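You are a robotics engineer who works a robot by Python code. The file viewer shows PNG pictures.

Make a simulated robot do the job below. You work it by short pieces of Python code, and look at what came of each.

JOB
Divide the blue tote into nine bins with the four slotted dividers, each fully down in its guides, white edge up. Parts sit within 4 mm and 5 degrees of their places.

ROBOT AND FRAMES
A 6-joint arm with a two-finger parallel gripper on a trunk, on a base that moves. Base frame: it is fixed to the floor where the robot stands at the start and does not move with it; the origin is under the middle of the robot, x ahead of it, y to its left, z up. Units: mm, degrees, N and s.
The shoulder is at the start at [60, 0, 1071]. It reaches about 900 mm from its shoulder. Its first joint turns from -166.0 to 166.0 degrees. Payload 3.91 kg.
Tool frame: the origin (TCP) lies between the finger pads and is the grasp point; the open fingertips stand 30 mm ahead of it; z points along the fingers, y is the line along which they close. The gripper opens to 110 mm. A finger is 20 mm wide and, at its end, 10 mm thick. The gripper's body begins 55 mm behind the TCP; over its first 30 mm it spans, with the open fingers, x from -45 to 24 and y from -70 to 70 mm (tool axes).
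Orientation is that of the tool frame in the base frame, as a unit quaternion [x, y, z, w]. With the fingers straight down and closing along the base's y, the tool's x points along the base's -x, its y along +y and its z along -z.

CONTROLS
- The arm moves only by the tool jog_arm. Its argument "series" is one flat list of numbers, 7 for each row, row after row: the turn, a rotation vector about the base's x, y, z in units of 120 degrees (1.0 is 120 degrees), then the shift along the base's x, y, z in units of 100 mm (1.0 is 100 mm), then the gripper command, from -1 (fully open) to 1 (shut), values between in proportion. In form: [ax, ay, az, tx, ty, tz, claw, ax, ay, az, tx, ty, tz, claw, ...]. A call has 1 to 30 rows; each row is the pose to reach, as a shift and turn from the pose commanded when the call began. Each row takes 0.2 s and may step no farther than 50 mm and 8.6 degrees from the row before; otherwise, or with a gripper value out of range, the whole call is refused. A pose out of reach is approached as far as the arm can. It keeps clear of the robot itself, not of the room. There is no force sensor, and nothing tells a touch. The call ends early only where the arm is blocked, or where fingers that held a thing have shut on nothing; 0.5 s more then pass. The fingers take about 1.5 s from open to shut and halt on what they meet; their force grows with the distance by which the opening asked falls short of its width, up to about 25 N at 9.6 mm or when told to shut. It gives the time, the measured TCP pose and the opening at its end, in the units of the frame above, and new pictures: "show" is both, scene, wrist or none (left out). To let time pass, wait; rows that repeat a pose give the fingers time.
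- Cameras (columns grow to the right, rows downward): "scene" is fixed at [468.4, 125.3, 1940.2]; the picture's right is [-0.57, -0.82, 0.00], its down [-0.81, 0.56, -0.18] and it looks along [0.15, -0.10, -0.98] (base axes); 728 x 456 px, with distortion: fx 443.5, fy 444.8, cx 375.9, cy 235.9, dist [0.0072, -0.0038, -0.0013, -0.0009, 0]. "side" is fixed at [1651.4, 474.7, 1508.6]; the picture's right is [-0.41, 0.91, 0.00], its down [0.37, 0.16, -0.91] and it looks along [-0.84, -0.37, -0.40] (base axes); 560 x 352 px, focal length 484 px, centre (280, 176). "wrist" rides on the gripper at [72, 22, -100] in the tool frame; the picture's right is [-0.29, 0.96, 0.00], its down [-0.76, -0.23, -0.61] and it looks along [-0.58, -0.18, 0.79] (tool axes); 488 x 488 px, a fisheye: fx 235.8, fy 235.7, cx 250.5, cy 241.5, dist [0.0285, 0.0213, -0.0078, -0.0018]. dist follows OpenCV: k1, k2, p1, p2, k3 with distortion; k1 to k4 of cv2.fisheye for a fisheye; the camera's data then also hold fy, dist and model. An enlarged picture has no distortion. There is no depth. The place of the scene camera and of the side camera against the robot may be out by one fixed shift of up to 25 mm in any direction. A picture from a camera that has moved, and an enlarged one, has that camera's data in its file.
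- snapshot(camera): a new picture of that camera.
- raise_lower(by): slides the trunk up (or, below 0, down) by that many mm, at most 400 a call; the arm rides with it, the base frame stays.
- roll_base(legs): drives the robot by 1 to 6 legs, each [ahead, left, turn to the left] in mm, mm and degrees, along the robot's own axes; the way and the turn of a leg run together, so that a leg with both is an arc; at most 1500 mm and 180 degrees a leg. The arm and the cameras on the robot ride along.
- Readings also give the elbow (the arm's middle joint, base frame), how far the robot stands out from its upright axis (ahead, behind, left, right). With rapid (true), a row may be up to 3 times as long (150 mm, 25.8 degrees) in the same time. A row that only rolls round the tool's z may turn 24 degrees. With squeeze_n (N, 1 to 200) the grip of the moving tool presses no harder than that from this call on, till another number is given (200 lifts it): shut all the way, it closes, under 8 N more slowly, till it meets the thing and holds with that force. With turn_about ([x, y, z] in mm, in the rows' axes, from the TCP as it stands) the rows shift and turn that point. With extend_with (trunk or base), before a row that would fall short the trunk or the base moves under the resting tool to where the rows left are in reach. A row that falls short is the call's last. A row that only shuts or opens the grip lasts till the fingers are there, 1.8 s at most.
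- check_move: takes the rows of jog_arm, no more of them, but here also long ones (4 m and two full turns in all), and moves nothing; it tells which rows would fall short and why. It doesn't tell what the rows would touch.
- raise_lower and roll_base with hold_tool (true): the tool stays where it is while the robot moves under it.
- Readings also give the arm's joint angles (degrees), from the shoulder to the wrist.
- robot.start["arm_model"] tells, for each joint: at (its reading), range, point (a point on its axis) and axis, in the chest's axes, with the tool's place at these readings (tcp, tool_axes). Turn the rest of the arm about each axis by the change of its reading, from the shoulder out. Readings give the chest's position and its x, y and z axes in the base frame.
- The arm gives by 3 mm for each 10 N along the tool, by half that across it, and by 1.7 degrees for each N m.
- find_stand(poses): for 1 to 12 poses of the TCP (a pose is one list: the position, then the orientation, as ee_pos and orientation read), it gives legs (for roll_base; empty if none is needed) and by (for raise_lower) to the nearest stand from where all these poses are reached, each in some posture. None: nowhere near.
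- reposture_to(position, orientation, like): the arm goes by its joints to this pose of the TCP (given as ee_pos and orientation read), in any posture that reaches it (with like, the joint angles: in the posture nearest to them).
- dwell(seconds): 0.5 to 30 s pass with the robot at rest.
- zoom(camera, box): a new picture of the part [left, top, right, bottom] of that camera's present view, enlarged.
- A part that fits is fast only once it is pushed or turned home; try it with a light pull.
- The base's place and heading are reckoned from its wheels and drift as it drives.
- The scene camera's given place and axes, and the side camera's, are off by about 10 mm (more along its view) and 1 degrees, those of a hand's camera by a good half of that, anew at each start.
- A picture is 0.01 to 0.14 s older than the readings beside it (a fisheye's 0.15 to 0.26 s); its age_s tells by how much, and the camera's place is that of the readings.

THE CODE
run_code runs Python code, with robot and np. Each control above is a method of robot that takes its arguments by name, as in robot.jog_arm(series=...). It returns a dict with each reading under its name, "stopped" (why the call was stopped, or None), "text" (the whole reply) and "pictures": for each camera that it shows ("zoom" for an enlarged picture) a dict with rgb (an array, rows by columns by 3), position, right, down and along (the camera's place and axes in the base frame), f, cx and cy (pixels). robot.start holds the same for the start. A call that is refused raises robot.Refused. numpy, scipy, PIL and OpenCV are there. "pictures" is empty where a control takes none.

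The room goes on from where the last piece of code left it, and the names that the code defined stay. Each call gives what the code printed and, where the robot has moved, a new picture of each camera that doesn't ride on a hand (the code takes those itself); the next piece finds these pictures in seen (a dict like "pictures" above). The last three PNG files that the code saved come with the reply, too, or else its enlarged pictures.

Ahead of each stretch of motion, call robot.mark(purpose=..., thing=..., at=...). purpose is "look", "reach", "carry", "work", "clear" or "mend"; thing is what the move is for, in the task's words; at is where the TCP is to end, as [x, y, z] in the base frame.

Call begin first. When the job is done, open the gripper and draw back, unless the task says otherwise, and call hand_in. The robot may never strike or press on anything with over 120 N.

Request:
begin()

```text
The code runs in /workdir/runs/start0.
t: 0.0
ee_pos: [255.3, -225.2, 1153.2]
orientation: [0.0, 1.0, 0.0, 0.0]
finger_gap: 110.0
joint angles: [49.1, -0.1, 0.0, 97.9, 0.0, 82.2, -49.1]
elbow: [38.3, 25.9, 1431.7]
trunk travel left (down, up): [-511.0, 79.0]
robot x, y, heading: [2.5, -0.9, -0.1]
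stands out: [309.0, 296.0, 296.0, 296.0]
chest position: [-0.1, -1.0, 1071.6]
chest axes: [[1.0, 0.0, 0.0], [0.0, 1.0, -0.0001], [0.0, 0.0001, 1.0]]
at 0 s; pictures: scene, side
```

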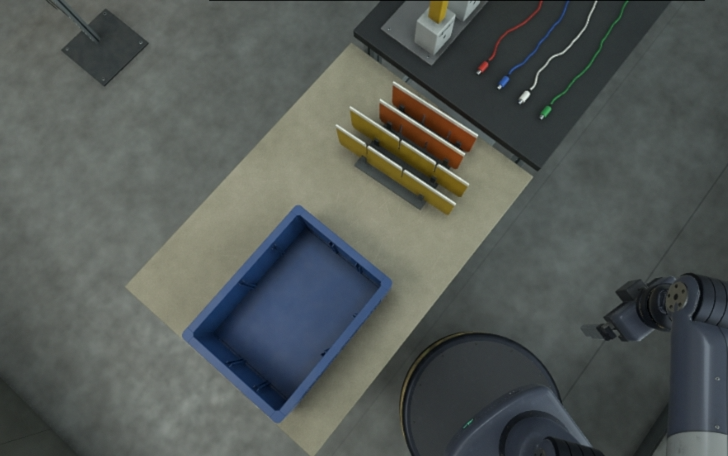

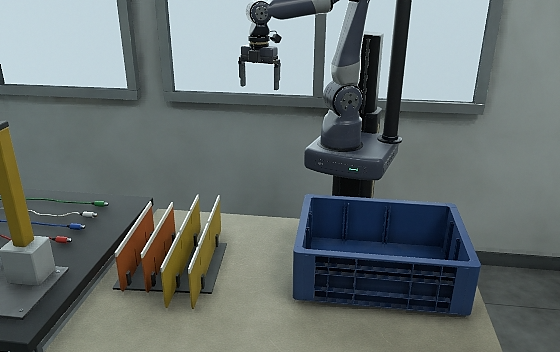

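```python
from PIL import Image
print({k:v for k,v in robot.start.items() if k not in('pictures',)})
def save(p,name):
    Image.fromarray(np.asarray(p['rgb']).astype(np.uint8)).save(name)
Z={}
def zoom(cam,box,name):
    r=robot.zoom(camera=cam,box=box); p=r['pictures']['zoom']; Z[name]=p; save(p,name+'.png')
    print(name,p['rgb'].shape,{k:v for k,v in p.items() if k!='rgb'})
    return p
zoom('scene',[325,70,485,230],'s_rack')
zoom('scene',[170,195,410,435],'s_tote')
zoom('side',[105,185,245,325],'d_rack')
```

```text
{'stopped': None, 'text': 't: 0.0\nee_pos: [255.3, -225.2, 1153.2]\norientation: [0.0, 1.0, 0.0, 0.0]\nfinger_gap: 110.0\njoint angles: [49.1, -0.1, 0.0, 97.9, 0.0, 82.2, -49.1]\nelbow: [38.3, 25.9, 1431.7]\ntrunk travel left (down, up): [-511.0, 79.0]\nrobot x, y, heading: [2.5, -0.9, -0.1]\nstands out: [309.0, 296.0, 296.0, 296.0]\nchest position: [-0.1, -1.0, 1071.6]\nchest axes: [[1.0, 0.0, 0.0], [0.0, 1.0, -0.0001], [0.0, 0.0001, 1.0]]', 't': 0.0, 'ee_pos': [255.3, -225.2, 1153.2], 'orientation': [0.0, 1.0, 0.0, 0.0], 'finger_gap': 110.0, 'joint angles': [49.1, -0.1, 0.0, 97.9, 0.0, 82.2, -49.1], 'elbow': [38.3, 25.9, 1431.7], 'trunk travel left (down, up)': [-511.0, 79.0], 'robot x, y, heading': [2.5, -0.9, -0.1], 'stands out': [309.0, 296.0, 296.0, 296.0], 'chest position': [-0.1, -1.0, 1071.6], 'chest axes': [[1.0, 0.0, 0.0], [0.0, 1.0, -0.0001], [0.0, 0.0001, 1.0]], 'arm_model': {'at': [49.12, -0.11, 0.0, 97.94, 0.0, 82.17, -49.12], 'range': [[-164.0, 164.0], [-84.0, 118.0], [0.0, 0.0], [2.0, 152.0], [-164.0, 164.0], [-115.0, 115.0], [-172.0, 172.0]], 'point': [[60.0, -0.1, -165.5], [60.0, -0.2, 0.2], [59.9, 0.0, 109.4], [40.0, 23.0, 364.1], [107.0, -54.5, 319.7], [255.1, -225.6, 288.6], [255.1, -225.6, 218.6]], 'axis': [[0.0, 0.0001, -1.0], [0.756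, 0.6545, 0.0001], [0.0, 0.0, 0.0], [0.756, 0.6545, 0.0001], [0.6484, -0.749, -0.1364], [0.756, 0.6545, 0.0], [-0.0001, 0.0001, -1.0]], 'slides': [False, False, False, False, False, False, False], 'tcp': [255.1, -225.6, 83.6], 'tool_axes': [[-1.0, 0.0, 0.0001], [0.0, 1.0, 0.0001], [-0.0001, 0.0001, -1.0]]}}
s_rack (453, 728, 3) {'position': array([ 468.4,  125.3, 1940.2]), 'right': array([-0.567 , -0.8237,  0.    ]), 'down': array([-0.8103,  0.5578, -0.1799]), 'along': array([ 0.1481, -0.102 , -0.9837]), 'f': 1263.0, 'cx': 281.0, 'cy': 470.0, 'age_s': 0.043}
s_tote (453, 728, 3) {'position': array([ 468.4,  125.3, 1940.2]), 'right': array([-0.567 , -0.8237,  0.    ]), 'down': array([-0.8103,  0.5578, -0.1799]), 'along': array([ 0.1481, -0.102 , -0.9837]), 'f': 840.1, 'cx': 526.1, 'cy': 77.2, 'age_s': 0.043}
d_rack (352, 560, 3) {'position': array([1651.4,  474.7, 1508.6]), 'right': array([-0.4055,  0.9141,  0.    ]), 'down': array([ 0.3698,  0.1641, -0.9145]), 'along': array([-0.8359, -0.3709, -0.4046]), 'f': 1215.8, 'cx': 544.0, 'cy': -22.6, 'age_s': 0.014}
at 0 s; pictures: s_rack.png, s_tote.png, d_rack.png
```

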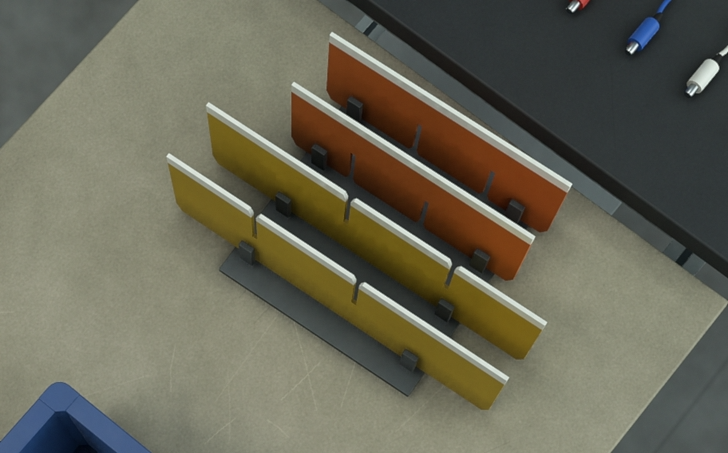

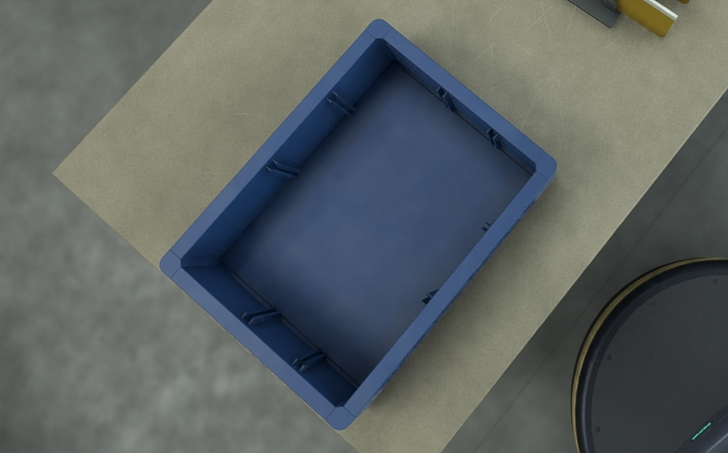

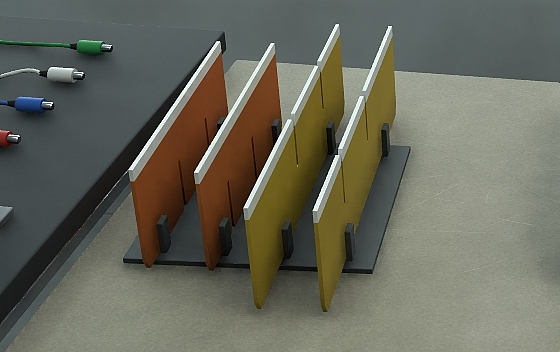

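```python
zoom('side',[285,185,490,325],'d_tote')
zoom('scene',[260,195,400,300],'s_tote_a')
zoom('scene',[175,310,335,430],'s_tote_b')
```

```text
d_tote (352, 560, 3) {'position': array([1651.4,  474.7, 1508.6]), 'right': array([-0.4055,  0.9141,  0.    ]), 'down': array([ 0.3698,  0.1641, -0.9145]), 'along': array([-0.8359, -0.3709, -0.4046]), 'f': 1215.8, 'cx': 9.7, 'cy': -22.6, 'age_s': 0.014}
s_tote_a (453, 728, 3) {'position': array([ 468.4,  125.3, 1940.2]), 'right': array([-0.567 , -0.8237,  0.    ]), 'down': array([-0.8103,  0.5578, -0.1799]), 'along': array([ 0.1481, -0.102 , -0.9837]), 'f': 1920.8, 'cx': 562.4, 'cy': 176.5, 'age_s': 0.043}
s_tote_b (453, 728, 3) {'position': array([ 468.4,  125.3, 1940.2]), 'right': array([-0.567 , -0.8237,  0.    ]), 'down': array([-0.8103,  0.5578, -0.1799]), 'along': array([ 0.1481, -0.102 , -0.9837]), 'f': 1680.2, 'cx': 820.7, 'cy': -280.0, 'age_s': 0.043}
at 0 s; pictures: d_tote.png, s_tote_a.png, s_tote_b.png
```

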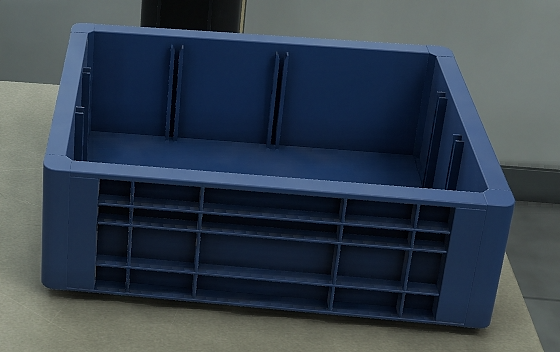

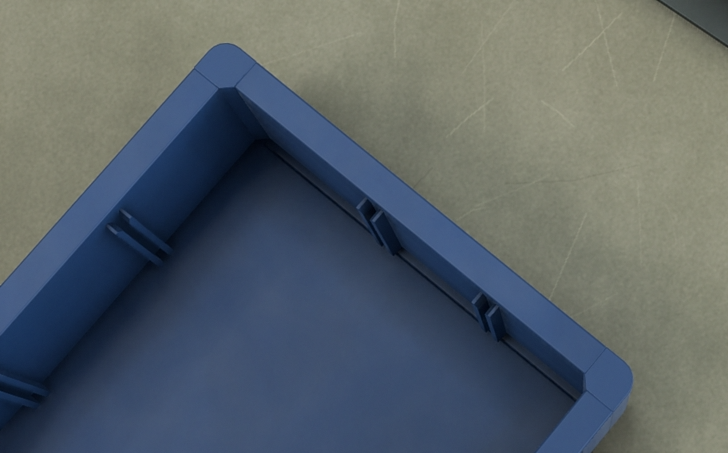

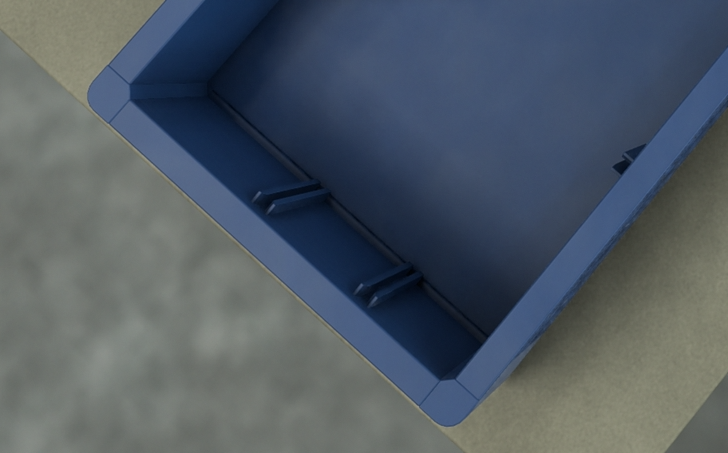

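```python
def ray(p,uv):
    d=np.array(p['along'])+np.array(p['right'])*(uv[0]-p['cx'])/p['f']+np.array(p['down'])*(uv[1]-p['cy'])/p['f']
    return np.array(p['position'],float),d/np.linalg.norm(d)
def tri(*obs):
    A=np.zeros((3,3));b=np.zeros(3);R=[ray(p,uv) for p,uv in obs]
    for o,d in R:
        M=np.eye(3)-np.outer(d,d);A+=M;b+=M@o
    X=np.linalg.solve(A,b)
    return X,[float(np.linalg.norm(np.cross(X-o,d))) for o,d in R]
def onz(p,uv,z):
    o,d=ray(p,uv);return o+d*(z-o[2])/d[2]
def proj(p,X):
    v=np.array(X)-p['position'];z=v@p['along']
    return np.array([p['cx']+p['f']*(v@p['right'])/z,p['cy']+p['f']*(v@p['down'])/z])
np.set_printoptions(precision=1,suppress=True)
S,D=Z['s_rack'],Z['d_rack']
pts={'Y1 far':((168,156),(316,211)),'Y1 near':((507,378),(391,27)),'Y2 far':((208,105),(247,208)),'Y2 near':((545,323),(337,25)),
'O1 far':((293,84),(197,172)),'O1 near':((533,237),(273,44)),'O2 far':((331,34),(131,170)),'O2 near':((570,185),(218,42)),
'Y1 s1':((256,213),(341,152)),'Y1 s2':((359,282),(363,95))}
for k,(a,b) in pts.items(): print(k,*tri((S,a),(D,b)))
S,D=Z['s_tote'],Z['d_tote']
for k,(a,b) in {'in far -y':((380,39),(70,159)),'in near -y':((537,168),(92,32)),'in near +y':((340,407),(433,55)),'in far +y':((181,263),(487,190))}.items(): print(k,*tri((S,a),(D,b)))
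```

```text
Y1 far [917.8 -64.9 890.6] [3.824034966137578, 3.824034966137654]
Y1 near [ 582.9 -188.6  895. ] [1.6958182522584782, 1.695818252258518]
Y2 far [ 938.6 -121.9  890.4] [4.615445067259545, 4.615445067259294]
Y2 near [ 604.2 -245.8  895.2] [3.082411574083261, 3.0824115740833204]
O1 far [ 912.1 -196.2  891.9] [5.396963871602344, 5.396963871602371]
O1 near [ 673.  -284.4  894.7] [3.560689973229816, 3.5606899732297355]
O2 far [ 933.7 -253.1  891.3] [6.369504414331195, 6.369504414331144]
O2 near [ 694.  -341.3  894.5] [4.990005038792353, 4.990005038792334]
Y1 s1 [828.5 -97.6 891.8] [2.608142304397735, 2.6081423043978056]
Y1 s2 [ 725.9 -136.2  891.6] [3.138106352184692, 3.1381063521847152]
in far -y [767.5 142.2 911.2] [0.16060537276637415, 0.16060537276635153]
in near -y [522.6  72.1 914.5] [0.42439536443268067, 0.4243953644326682]
in near +y [424.8 418.9 912.4] [1.644868915064466, 1.6448689150642966]
in far +y [670.7 489.5 912.5] [2.88996031178978, 2.8899603117896953]
at 0 s; pictures: none, as the robot has not moved
```

```python
r=robot.snapshot(camera='wrist');p=r['pictures']['wrist'];print({k:v for k,v in p.items() if k!='rgb'});save(p,'w0.png');Z['w0']=p
np.set_printoptions(precision=4,suppress=True)
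print(p['position'],p['right'],p['down'],p['along'])
print(r['text'])
zoom('scene',[565,275,686,351],'s_hand0')
zoom('side',[215,38,308,97],'d_hand0')
```

```text
{'position': array([ 183. , -202.9, 1254.2]), 'right': array([0.3, 1. , 0. ]), 'down': array([ 0.8, -0.2,  0.6]), 'along': array([ 0.6, -0.2, -0.8]), 'f': 235.8, 'cx': 250.5, 'cy': 241.5, 'fy': 235.7, 'dist': array([ 0.,  0., -0., -0.]), 'model': 'fisheye', 'age_s': 0.217}
[ 183.  -202.9 1254.2] [0.2902 0.957  0.0017] [ 0.7595 -0.2315  0.6079] [ 0.5822 -0.175  -0.794 ]
taken
s_hand0 (453, 728, 3) {'position': array([ 468.4,  125.3, 1940.2]), 'right': array([-0.567 , -0.8237,  0.    ]), 'down': array([-0.8103,  0.5578, -0.1799]), 'along': array([ 0.1481, -0.102 , -0.9837]), 'f': 2647.9, 'cx': -1126.1, 'cy': -233.2, 'age_s': 0.043}
d_hand0 (352, 560, 3) {'position': array([1651.4,  474.7, 1508.6]), 'right': array([-0.4055,  0.9141,  0.    ]), 'down': array([ 0.3698,  0.1641, -0.9145]), 'along': array([-0.8359, -0.3709, -0.4046]), 'f': 2884.9, 'cx': 390.4, 'cy': 823.3, 'age_s': 0.014}
at 0 s; pictures: w0.png, s_hand0.png, d_hand0.png
```

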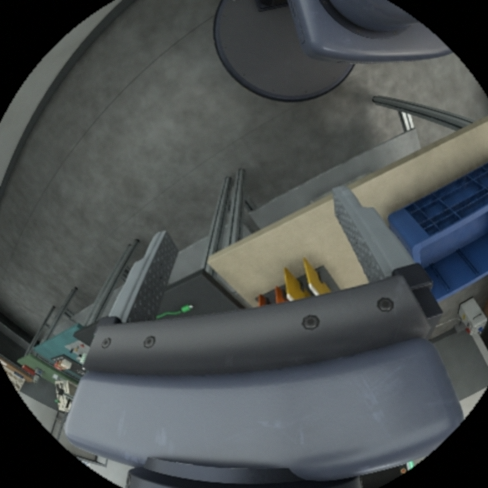

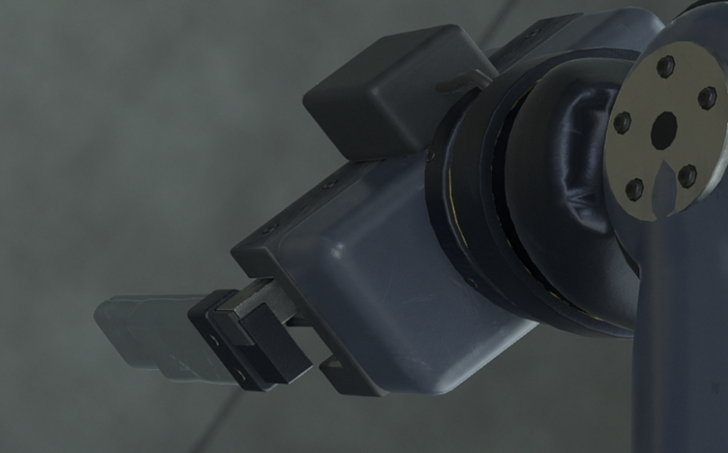

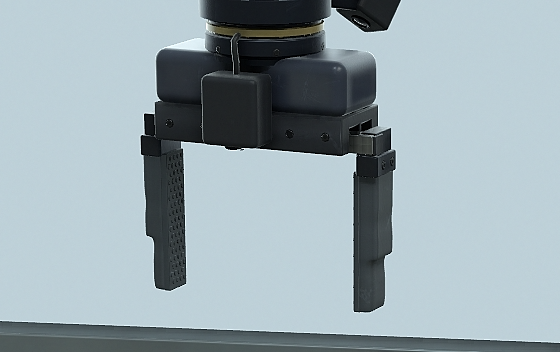

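```python
import cv2
CAM={'scene':dict(position=np.array([468.4,125.3,1940.2]),right=np.array(Z['s_rack']['right']),down=np.array(Z['s_rack']['down']),along=np.array(Z['s_rack']['along']),f=443.5,cx=375.9,cy=235.9,W=728,H=456),
'side':dict(position=np.array([1651.4,474.7,1508.6]),right=np.array(Z['d_rack']['right']),down=np.array(Z['d_rack']['down']),along=np.array(Z['d_rack']['along']),f=484.,cx=280.,cy=176.,W=560,H=352)}
def mosaic(cam,box,k=6):
    # virtual undistorted picture, f = 6*f, same principal point *6
    c=CAM[cam];F=c['f']*k;CX=c['cx']*k;CY=c['cy']*k
    W,H=c['W']*k,c['H']*k
    acc=np.zeros((H,W,3),np.float32);wt=np.zeros((H,W),np.float32)
    w,h=c['W']//6,c['H']//6
    nx=max(1,int(np.ceil((box[2]-box[0]-w)/(w-8)))+1);ny=max(1,int(np.ceil((box[3]-box[1]-h)/(h-8)))+1)
    for x in np.linspace(box[0],max(box[0],box[2]-w),nx):
        for y in np.linspace(box[1],max(box[1],box[3]-h),ny):
            x=int(min(max(x,0),c['W']-w));y=int(min(max(y,0),c['H']-h))
            p=robot.zoom(camera=cam,box=[x,y,x+w,y+h])['pictures']['zoom']
            s=F/p['f'];M=np.array([[s,0,CX-s*p['cx']],[0,s,CY-s*p['cy']]])
            im=np.asarray(p['rgb']).astype(np.float32);hh,ww=im.shape[:2]
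            m=np.minimum.outer(np.minimum(np.arange(hh),np.arange(hh)[::-1]),np.minimum(np.arange(ww),np.arange(ww)[::-1])).astype(np.float32).clip(0,20)
            a=cv2.warpAffine(im,M,(W,H),flags=cv2.INTER_CUBIC,borderMode=cv2.BORDER_REPLICATE);mm=cv2.warpAffine(m,M,(W,H))
            acc+=a*mm[...,None];wt+=mm
    rgb=(acc/np.maximum(wt,1e-6)[...,None]).clip(0,255).astype(np.uint8)
    q=dict(c);q.update(f=F,cx=CX,cy=CY,rgb=rgb,cam=cam);return q
MS0=mosaic('scene',[175,70,490,430]);MD0=mosaic('side',[105,185,490,325])
MSh0=mosaic('scene',[565,275,686,351]);MDh0=mosaic('side',[215,38,308,96])
def crop(p,c,half=40,s=6,gamma=0.6,marks=(),lines=(),label=''):
    x0=int(round(c[0]))-half;y0=int(round(c[1]))-half
    M=np.array([[s,0,-s*x0],[0,s,-s*y0]],float)
    im=cv2.warpAffine(p['rgb'],M,(2*half*s,2*half*s),flags=cv2.INTER_CUBIC)
    im=(255*(im/255.)**gamma).astype(np.uint8).copy()
    st=10 if half<=50 else (20 if half<=100 else 50)
    for x in range(x0+(-x0)%st,x0+2*half,st):
        cv2.line(im,((x-x0)*s,0),((x-x0)*s,6),(255,255,0),1)
        if x%(2*st)==0: cv2.putText(im,str(x),((x-x0)*s-14,18),0,0.35,(255,255,0),1)
    for y in range(y0+(-y0)%st,y0+2*half,st):
        cv2.line(im,(0,(y-y0)*s),(6,(y-y0)*s),(255,255,0),1)
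        if y%(2*st)==0: cv2.putText(im,str(y),(8,(y-y0)*s+4),0,0.35,(255,255,0),1)
    for m in marks: cv2.circle(im,(int((m[0]-x0)*s*16),int((m[1]-y0)*s*16)),32,(255,0,0),-1,cv2.LINE_AA,4)
    for a,b in lines: cv2.line(im,(int((a[0]-x0)*s*16),int((a[1]-y0)*s*16)),(int((b[0]-x0)*s*16),int((b[1]-y0)*s*16)),(255,0,0),1,cv2.LINE_AA,4)
    cv2.putText(im,f'{label} o=({x0},{y0}) s={s}',(5,2*half*s-6),0,0.4,(0,255,0),1)
    return im
def sheet(ims,name,cols=2):
    ims=list(ims)
    while len(ims)%cols: ims.append(np.zeros_like(ims[0]))
    Image.fromarray(np.vstack([np.hstack(ims[i:i+cols]) for i in range(0,len(ims),cols)])).save(name)
def conv(p,uv,q): return np.array([(uv[0]-p['cx'])/p['f']*q['f']+q['cx'],(uv[1]-p['cy'])/p['f']*q['f']+q['cy']])
gs=[(443,97),(493,137),(338,101),(278,168),(256,318),(305,361)]
sheet([crop(MS0,conv(Z['s_tote'],g,MS0),60,4) for g in gs],'a.png',3)
gs=[(176,55),(281,62),(442,100),(458,145),(87,75),(80,115)]
sheet([crop(MD0,conv(Z['d_tote'],g,MD0),60,4) for g in gs],'b.png',3)
```

```text
at 0 s; pictures: a.png, b.png
```

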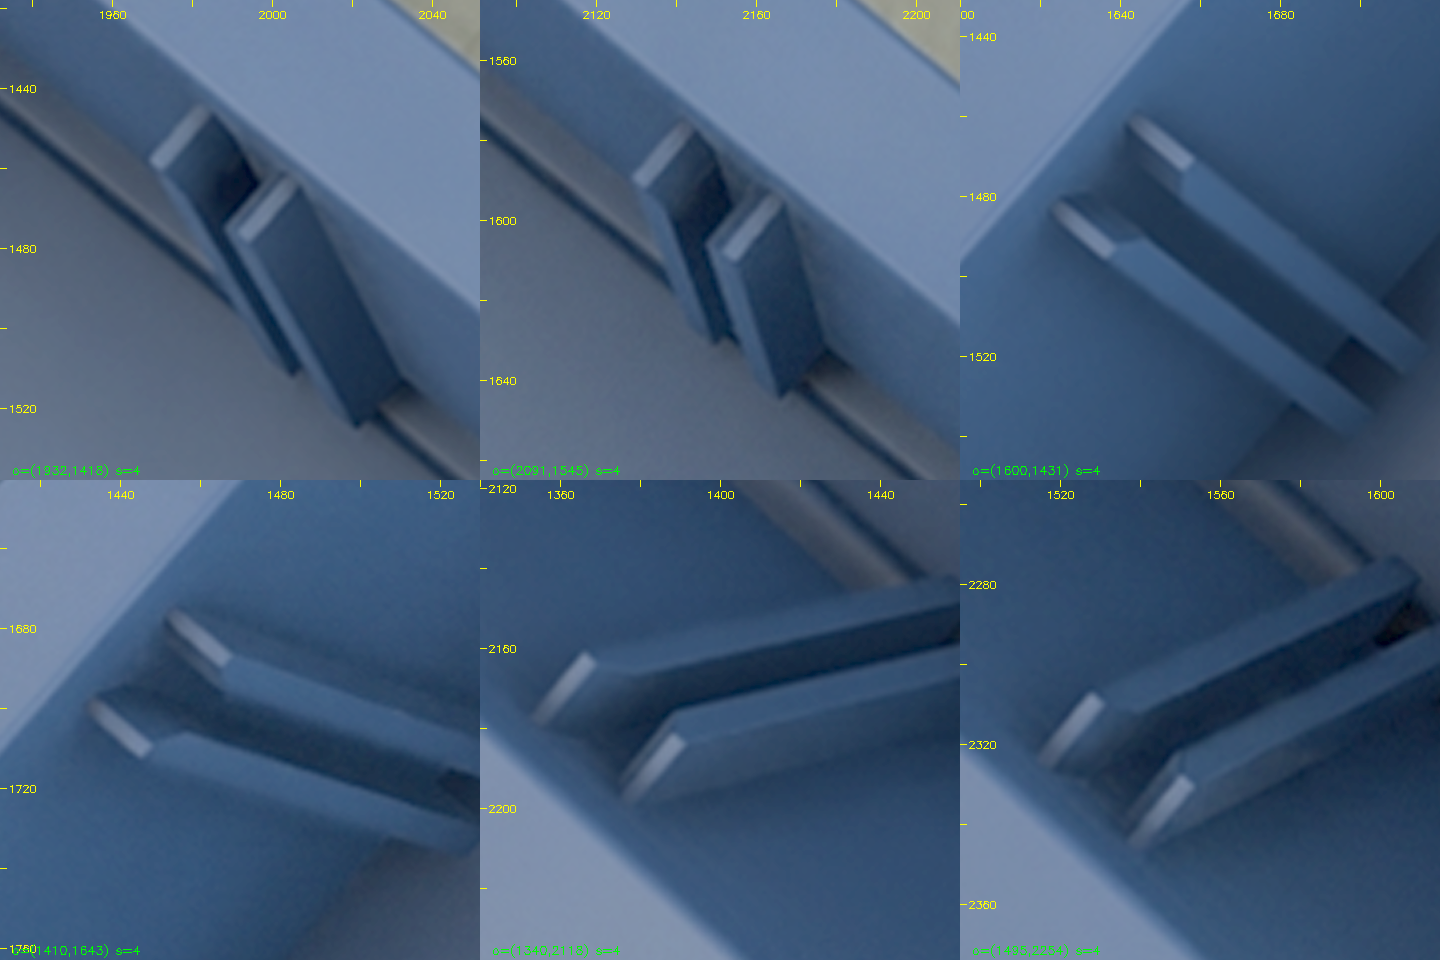

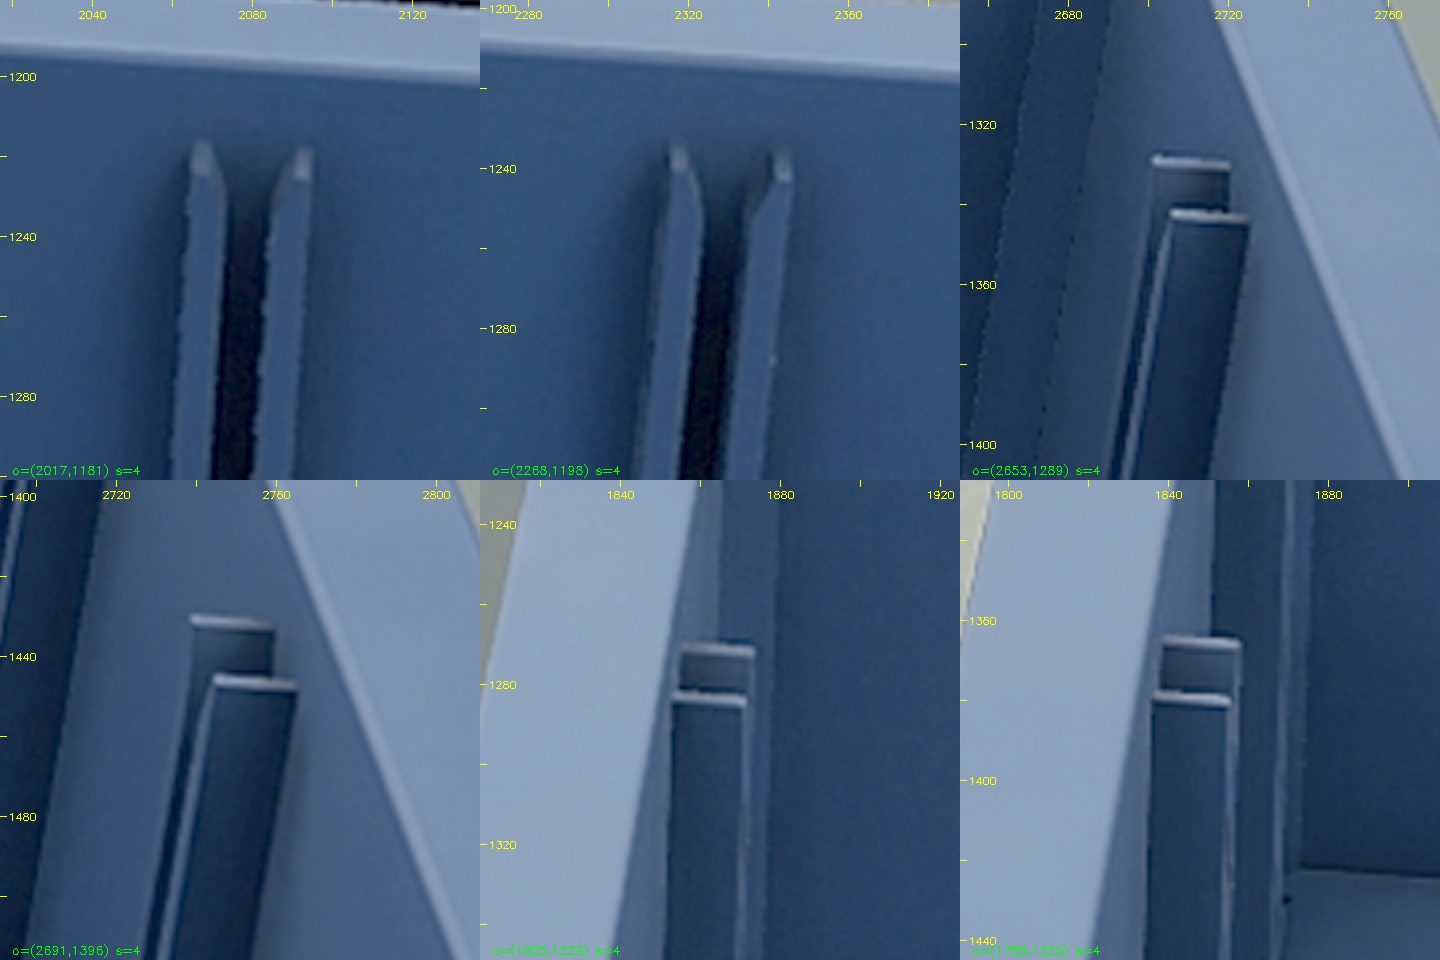

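```python
ks=list(pts)[:8]
sheet([crop(MS0,conv(Z['s_rack'],pts[k][0],MS0),30,6,0.8,label=k) for k in ks],'a.png',4)
sheet([crop(MD0,conv(Z['d_rack'],pts[k][1],MD0),30,6,0.8,label=k) for k in ks],'b.png',4)
tc={'in far -y':((380,39),(70,159)),'in near -y':((537,168),(92,32)),'in near +y':((340,407),(433,55)),'in far +y':((181,263),(487,190))}
sheet([crop(MS0,conv(Z['s_tote'],v[0],MS0),30,6,0.6,label=k) for k,v in tc.items()]+[crop(MD0,conv(Z['d_tote'],v[1],MD0),30,6,0.6,label=k) for k,v in tc.items()],'c.png',4)
```

```text
at 0 s; pictures: a.png, b.png, c.png
```

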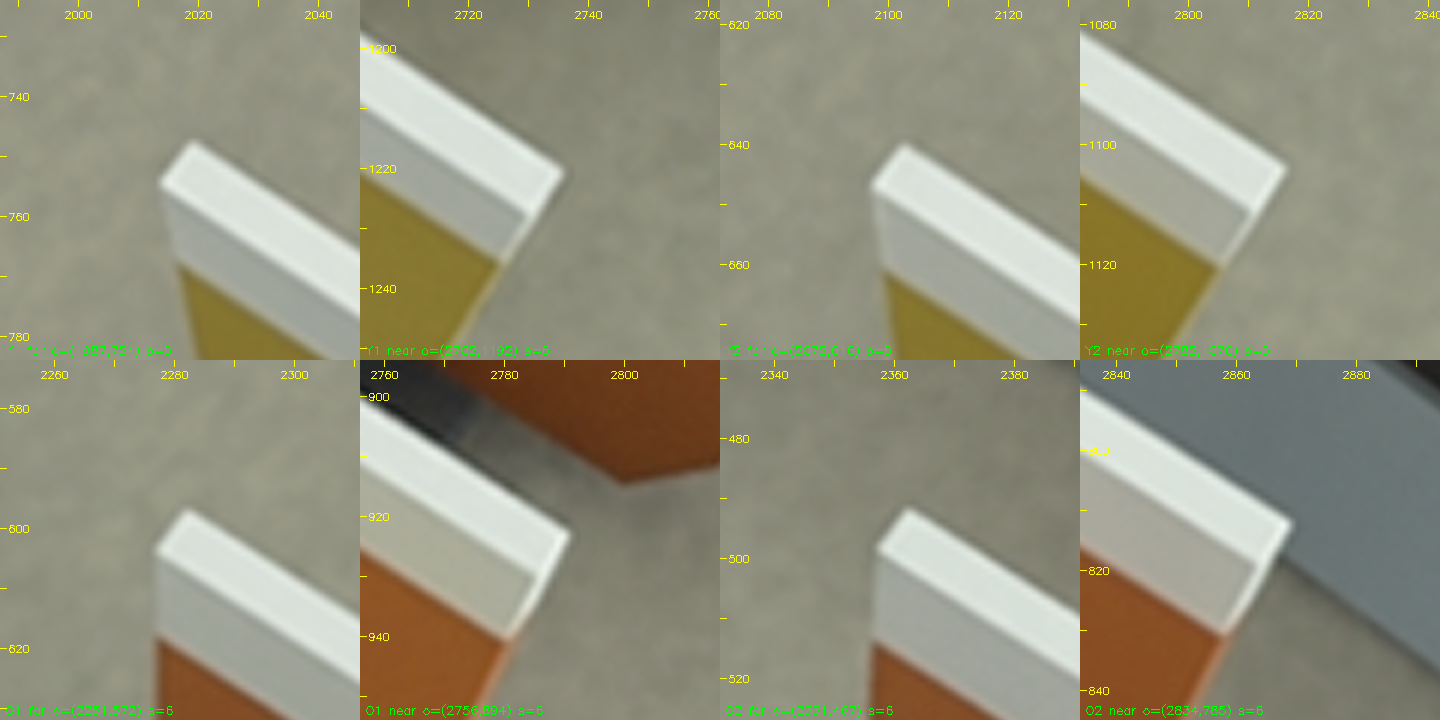

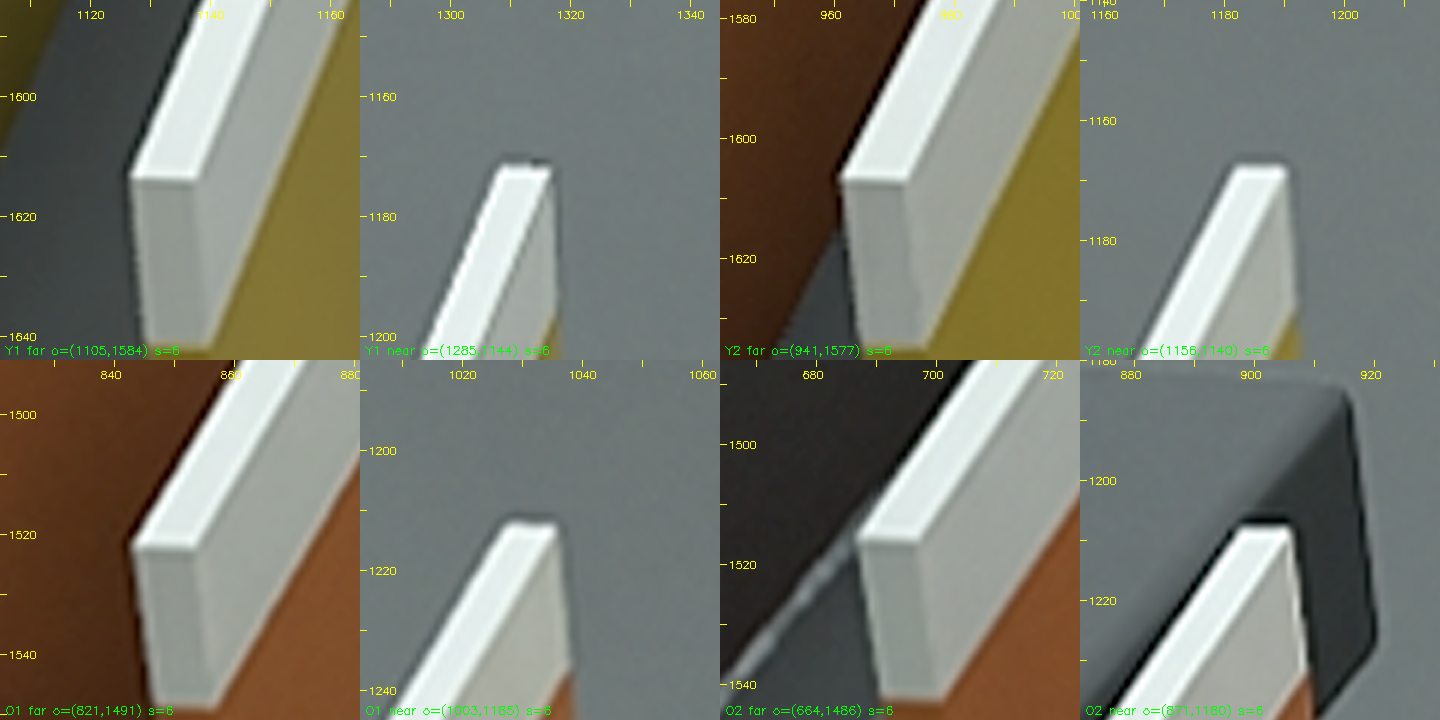

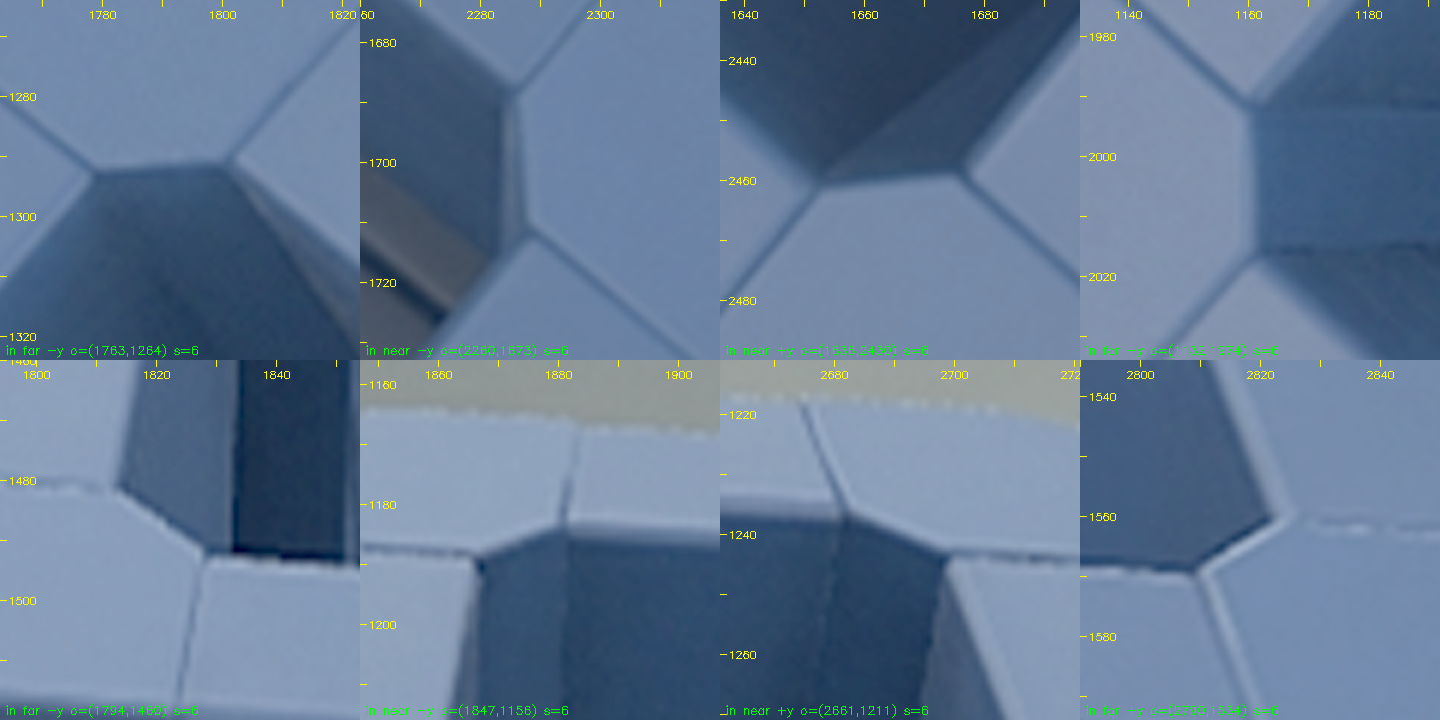

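```python
from scipy.spatial.transform import Rotation as Rot
def cp(c,half,s,px): return np.array([int(round(c[0]))-half+px[0]/s,int(round(c[1]))-half+px[1]/s])
OB={}  # name -> {cam:uv}
sp=[(176,162),(187,193),(168,165),(190,190),(172,170),(193,194),(173,169),(195,184)]
dp=[(164,179),(166,167),(154,180),(181,167),(164,186),(172,165),(169,180),(185,166)]
for k,a,b in zip(ks,sp,dp):
    OB[k]={'scene':cp(conv(Z['s_rack'],pts[k][0],MS0),30,6,a),'side':cp(conv(Z['d_rack'],pts[k][1],MD0),30,6,b)}
ts=[((231,164),(95,176)),((153,95),(168,230)),((97,188),(245,174)),((178,256),(170,108))]
td=[((118,125),(207,193)),((118,196),(206,163)),((226,194),(126,150)),((210,158),(122,214))]
for (k,v),a,b in zip(tc.items(),ts,td):
    for i,n in enumerate('SL'):
        OB[k+' '+n]={'scene':cp(conv(Z['s_tote'],v[0],MS0),30,6,a[i]),'side':cp(conv(Z['d_tote'],v[1],MD0),30,6,b[i])}
def o4(o,p): return np.array(o)+np.array(p)/4
# rib tips: name, sign (+ = far / +y)
for n,cam,o,tp,tm in [('A1','scene',(1932,1418),(157,164),(245,235)),('A2','scene',(2091,1545),(161,180),(250,256)),
 ('C1','scene',(1600,1431),(152,253),(229,165)),('C2','scene',(1410,1643),(148,272),(225,182)),
 ('B1','scene',(1340,2118),(110,177),(199,258)),('B2','scene',(1495,2254),(137,217),(227,300)),
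 ('D1','side',(2017,1181),(302,180),(201,175)),('D2','side',(2268,1198),(303,180),(198,172)),
 ('B2','side',(2653,1289),(210,214),(192,160)),('B1','side',(2691,1396),(213,200),(191,140)),
 ('A2','side',(1805,1229),(267,221),(275,172)),('A1','side',(1788,1325),(271,221),(281,164))]:
    OB.setdefault(n+'+',{})[cam]=o4(o,tp);OB.setdefault(n+'-',{})[cam]=o4(o,tm)
np.set_printoptions(precision=1,suppress=True)
for k,v in OB.items():
    if len(v)==2: X,e=tri((MS0,v['scene']),(MD0,v['side']));print(k,X,round(e[0],1))
    else:
        c=list(v)[0];print(k,onz(MS0 if c=='scene' else MD0,v[c],901))
P0=np.array(robot.start['ee_pos']);R0=Rot.from_quat(robot.start['orientation']).as_matrix()
def fingerlines(p,P,R,gap):
    L=[]
    for s in(1,-1):
        c=[P+R@np.array([x,s*(gap/2+y),30]) for x,y in[(-10,0),(10,0),(10,10),(-10,10)]]
        u=[proj(p,x) for x in c];L+=[(u[i],u[(i+1)%4]) for i in range(4)]
        L+=[(u[i],proj(p,c[i]-R[:,2]*25)) for i in range(4)]
    return L
ims=[crop(MSh0,proj(MSh0,P0+R0@[0,60,10]),80,3,lines=fingerlines(MSh0,P0,R0,110)),crop(MDh0,proj(MDh0,P0+R0@[0,-60,10]),80,3,lines=fingerlines(MDh0,P0,R0,110)),crop(MDh0,proj(MDh0,P0+R0@[0,60,10]),80,3,lines=fingerlines(MDh0,P0,R0,110))]
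sheet(ims,'a.png',3)
sheet([crop(MS0,(2450,880),460,1,0.7)],'b.png',1)
sheet([crop(MD0,(1010,1520),360,2,0.7)],'c.png',1)
```

```text
Y1 far [918.9 -65.3 891.2] 4.0
Y1 near [ 581.9 -189.2  895.6] 2.6
Y2 far [ 940.  -122.2  891. ] 4.9
Y2 near [ 603.1 -246.   895.6] 3.2
O1 far [ 913.2 -196.5  891.9] 5.6
O1 near [ 672.1 -284.9  895.2] 4.1
O2 far [ 934.4 -253.1  891.7] 6.4
O2 near [ 693.1 -341.6  895.3] 5.1
in far -y S [766.1 138.  913.2] 0.4
in far -y L [770.6 145.9 912.8] 0.4
in near -y S [528.2  69.9 915.3] 0.1
in near -y L [520.5  74.1 915.5] 0.1
in near +y S [427.4 422.6 913.5] 1.3
in near +y L [422.9 414.9 913.4] 1.4
in far +y S [666.9 491.6 912.2] 2.3
in far +y L [675.1 487.3 912.1] 2.2
A1+ [673.7 120.  903.8] 0.1
A1- [662.7 116.9 904.1] 0.0
A2+ [594.7  97.3 904.6] 0.1
A2- [583.6  94.2 904.5] 0.0
C1+ [737.  236.3 901. ]
C1- [740.1 225.3 901. ]
C2+ [706.9 342.9 901. ]
C2- [710.1 332.2 901. ]
B1+ [578.4 457.3 902.7] 1.5
B1- [567.3 454.2 902.6] 1.5
B2+ [498.9 434.5 903.1] 1.3
B2- [487.8 431.4 903.3] 1.3
D1+ [495.1 167.7 901. ]
D1- [498.6 156.8 901. ]
D2+ [465.3 276.2 901. ]
D2- [468.2 265.  901. ]
at 0 s; pictures: a.png, b.png, c.png
```

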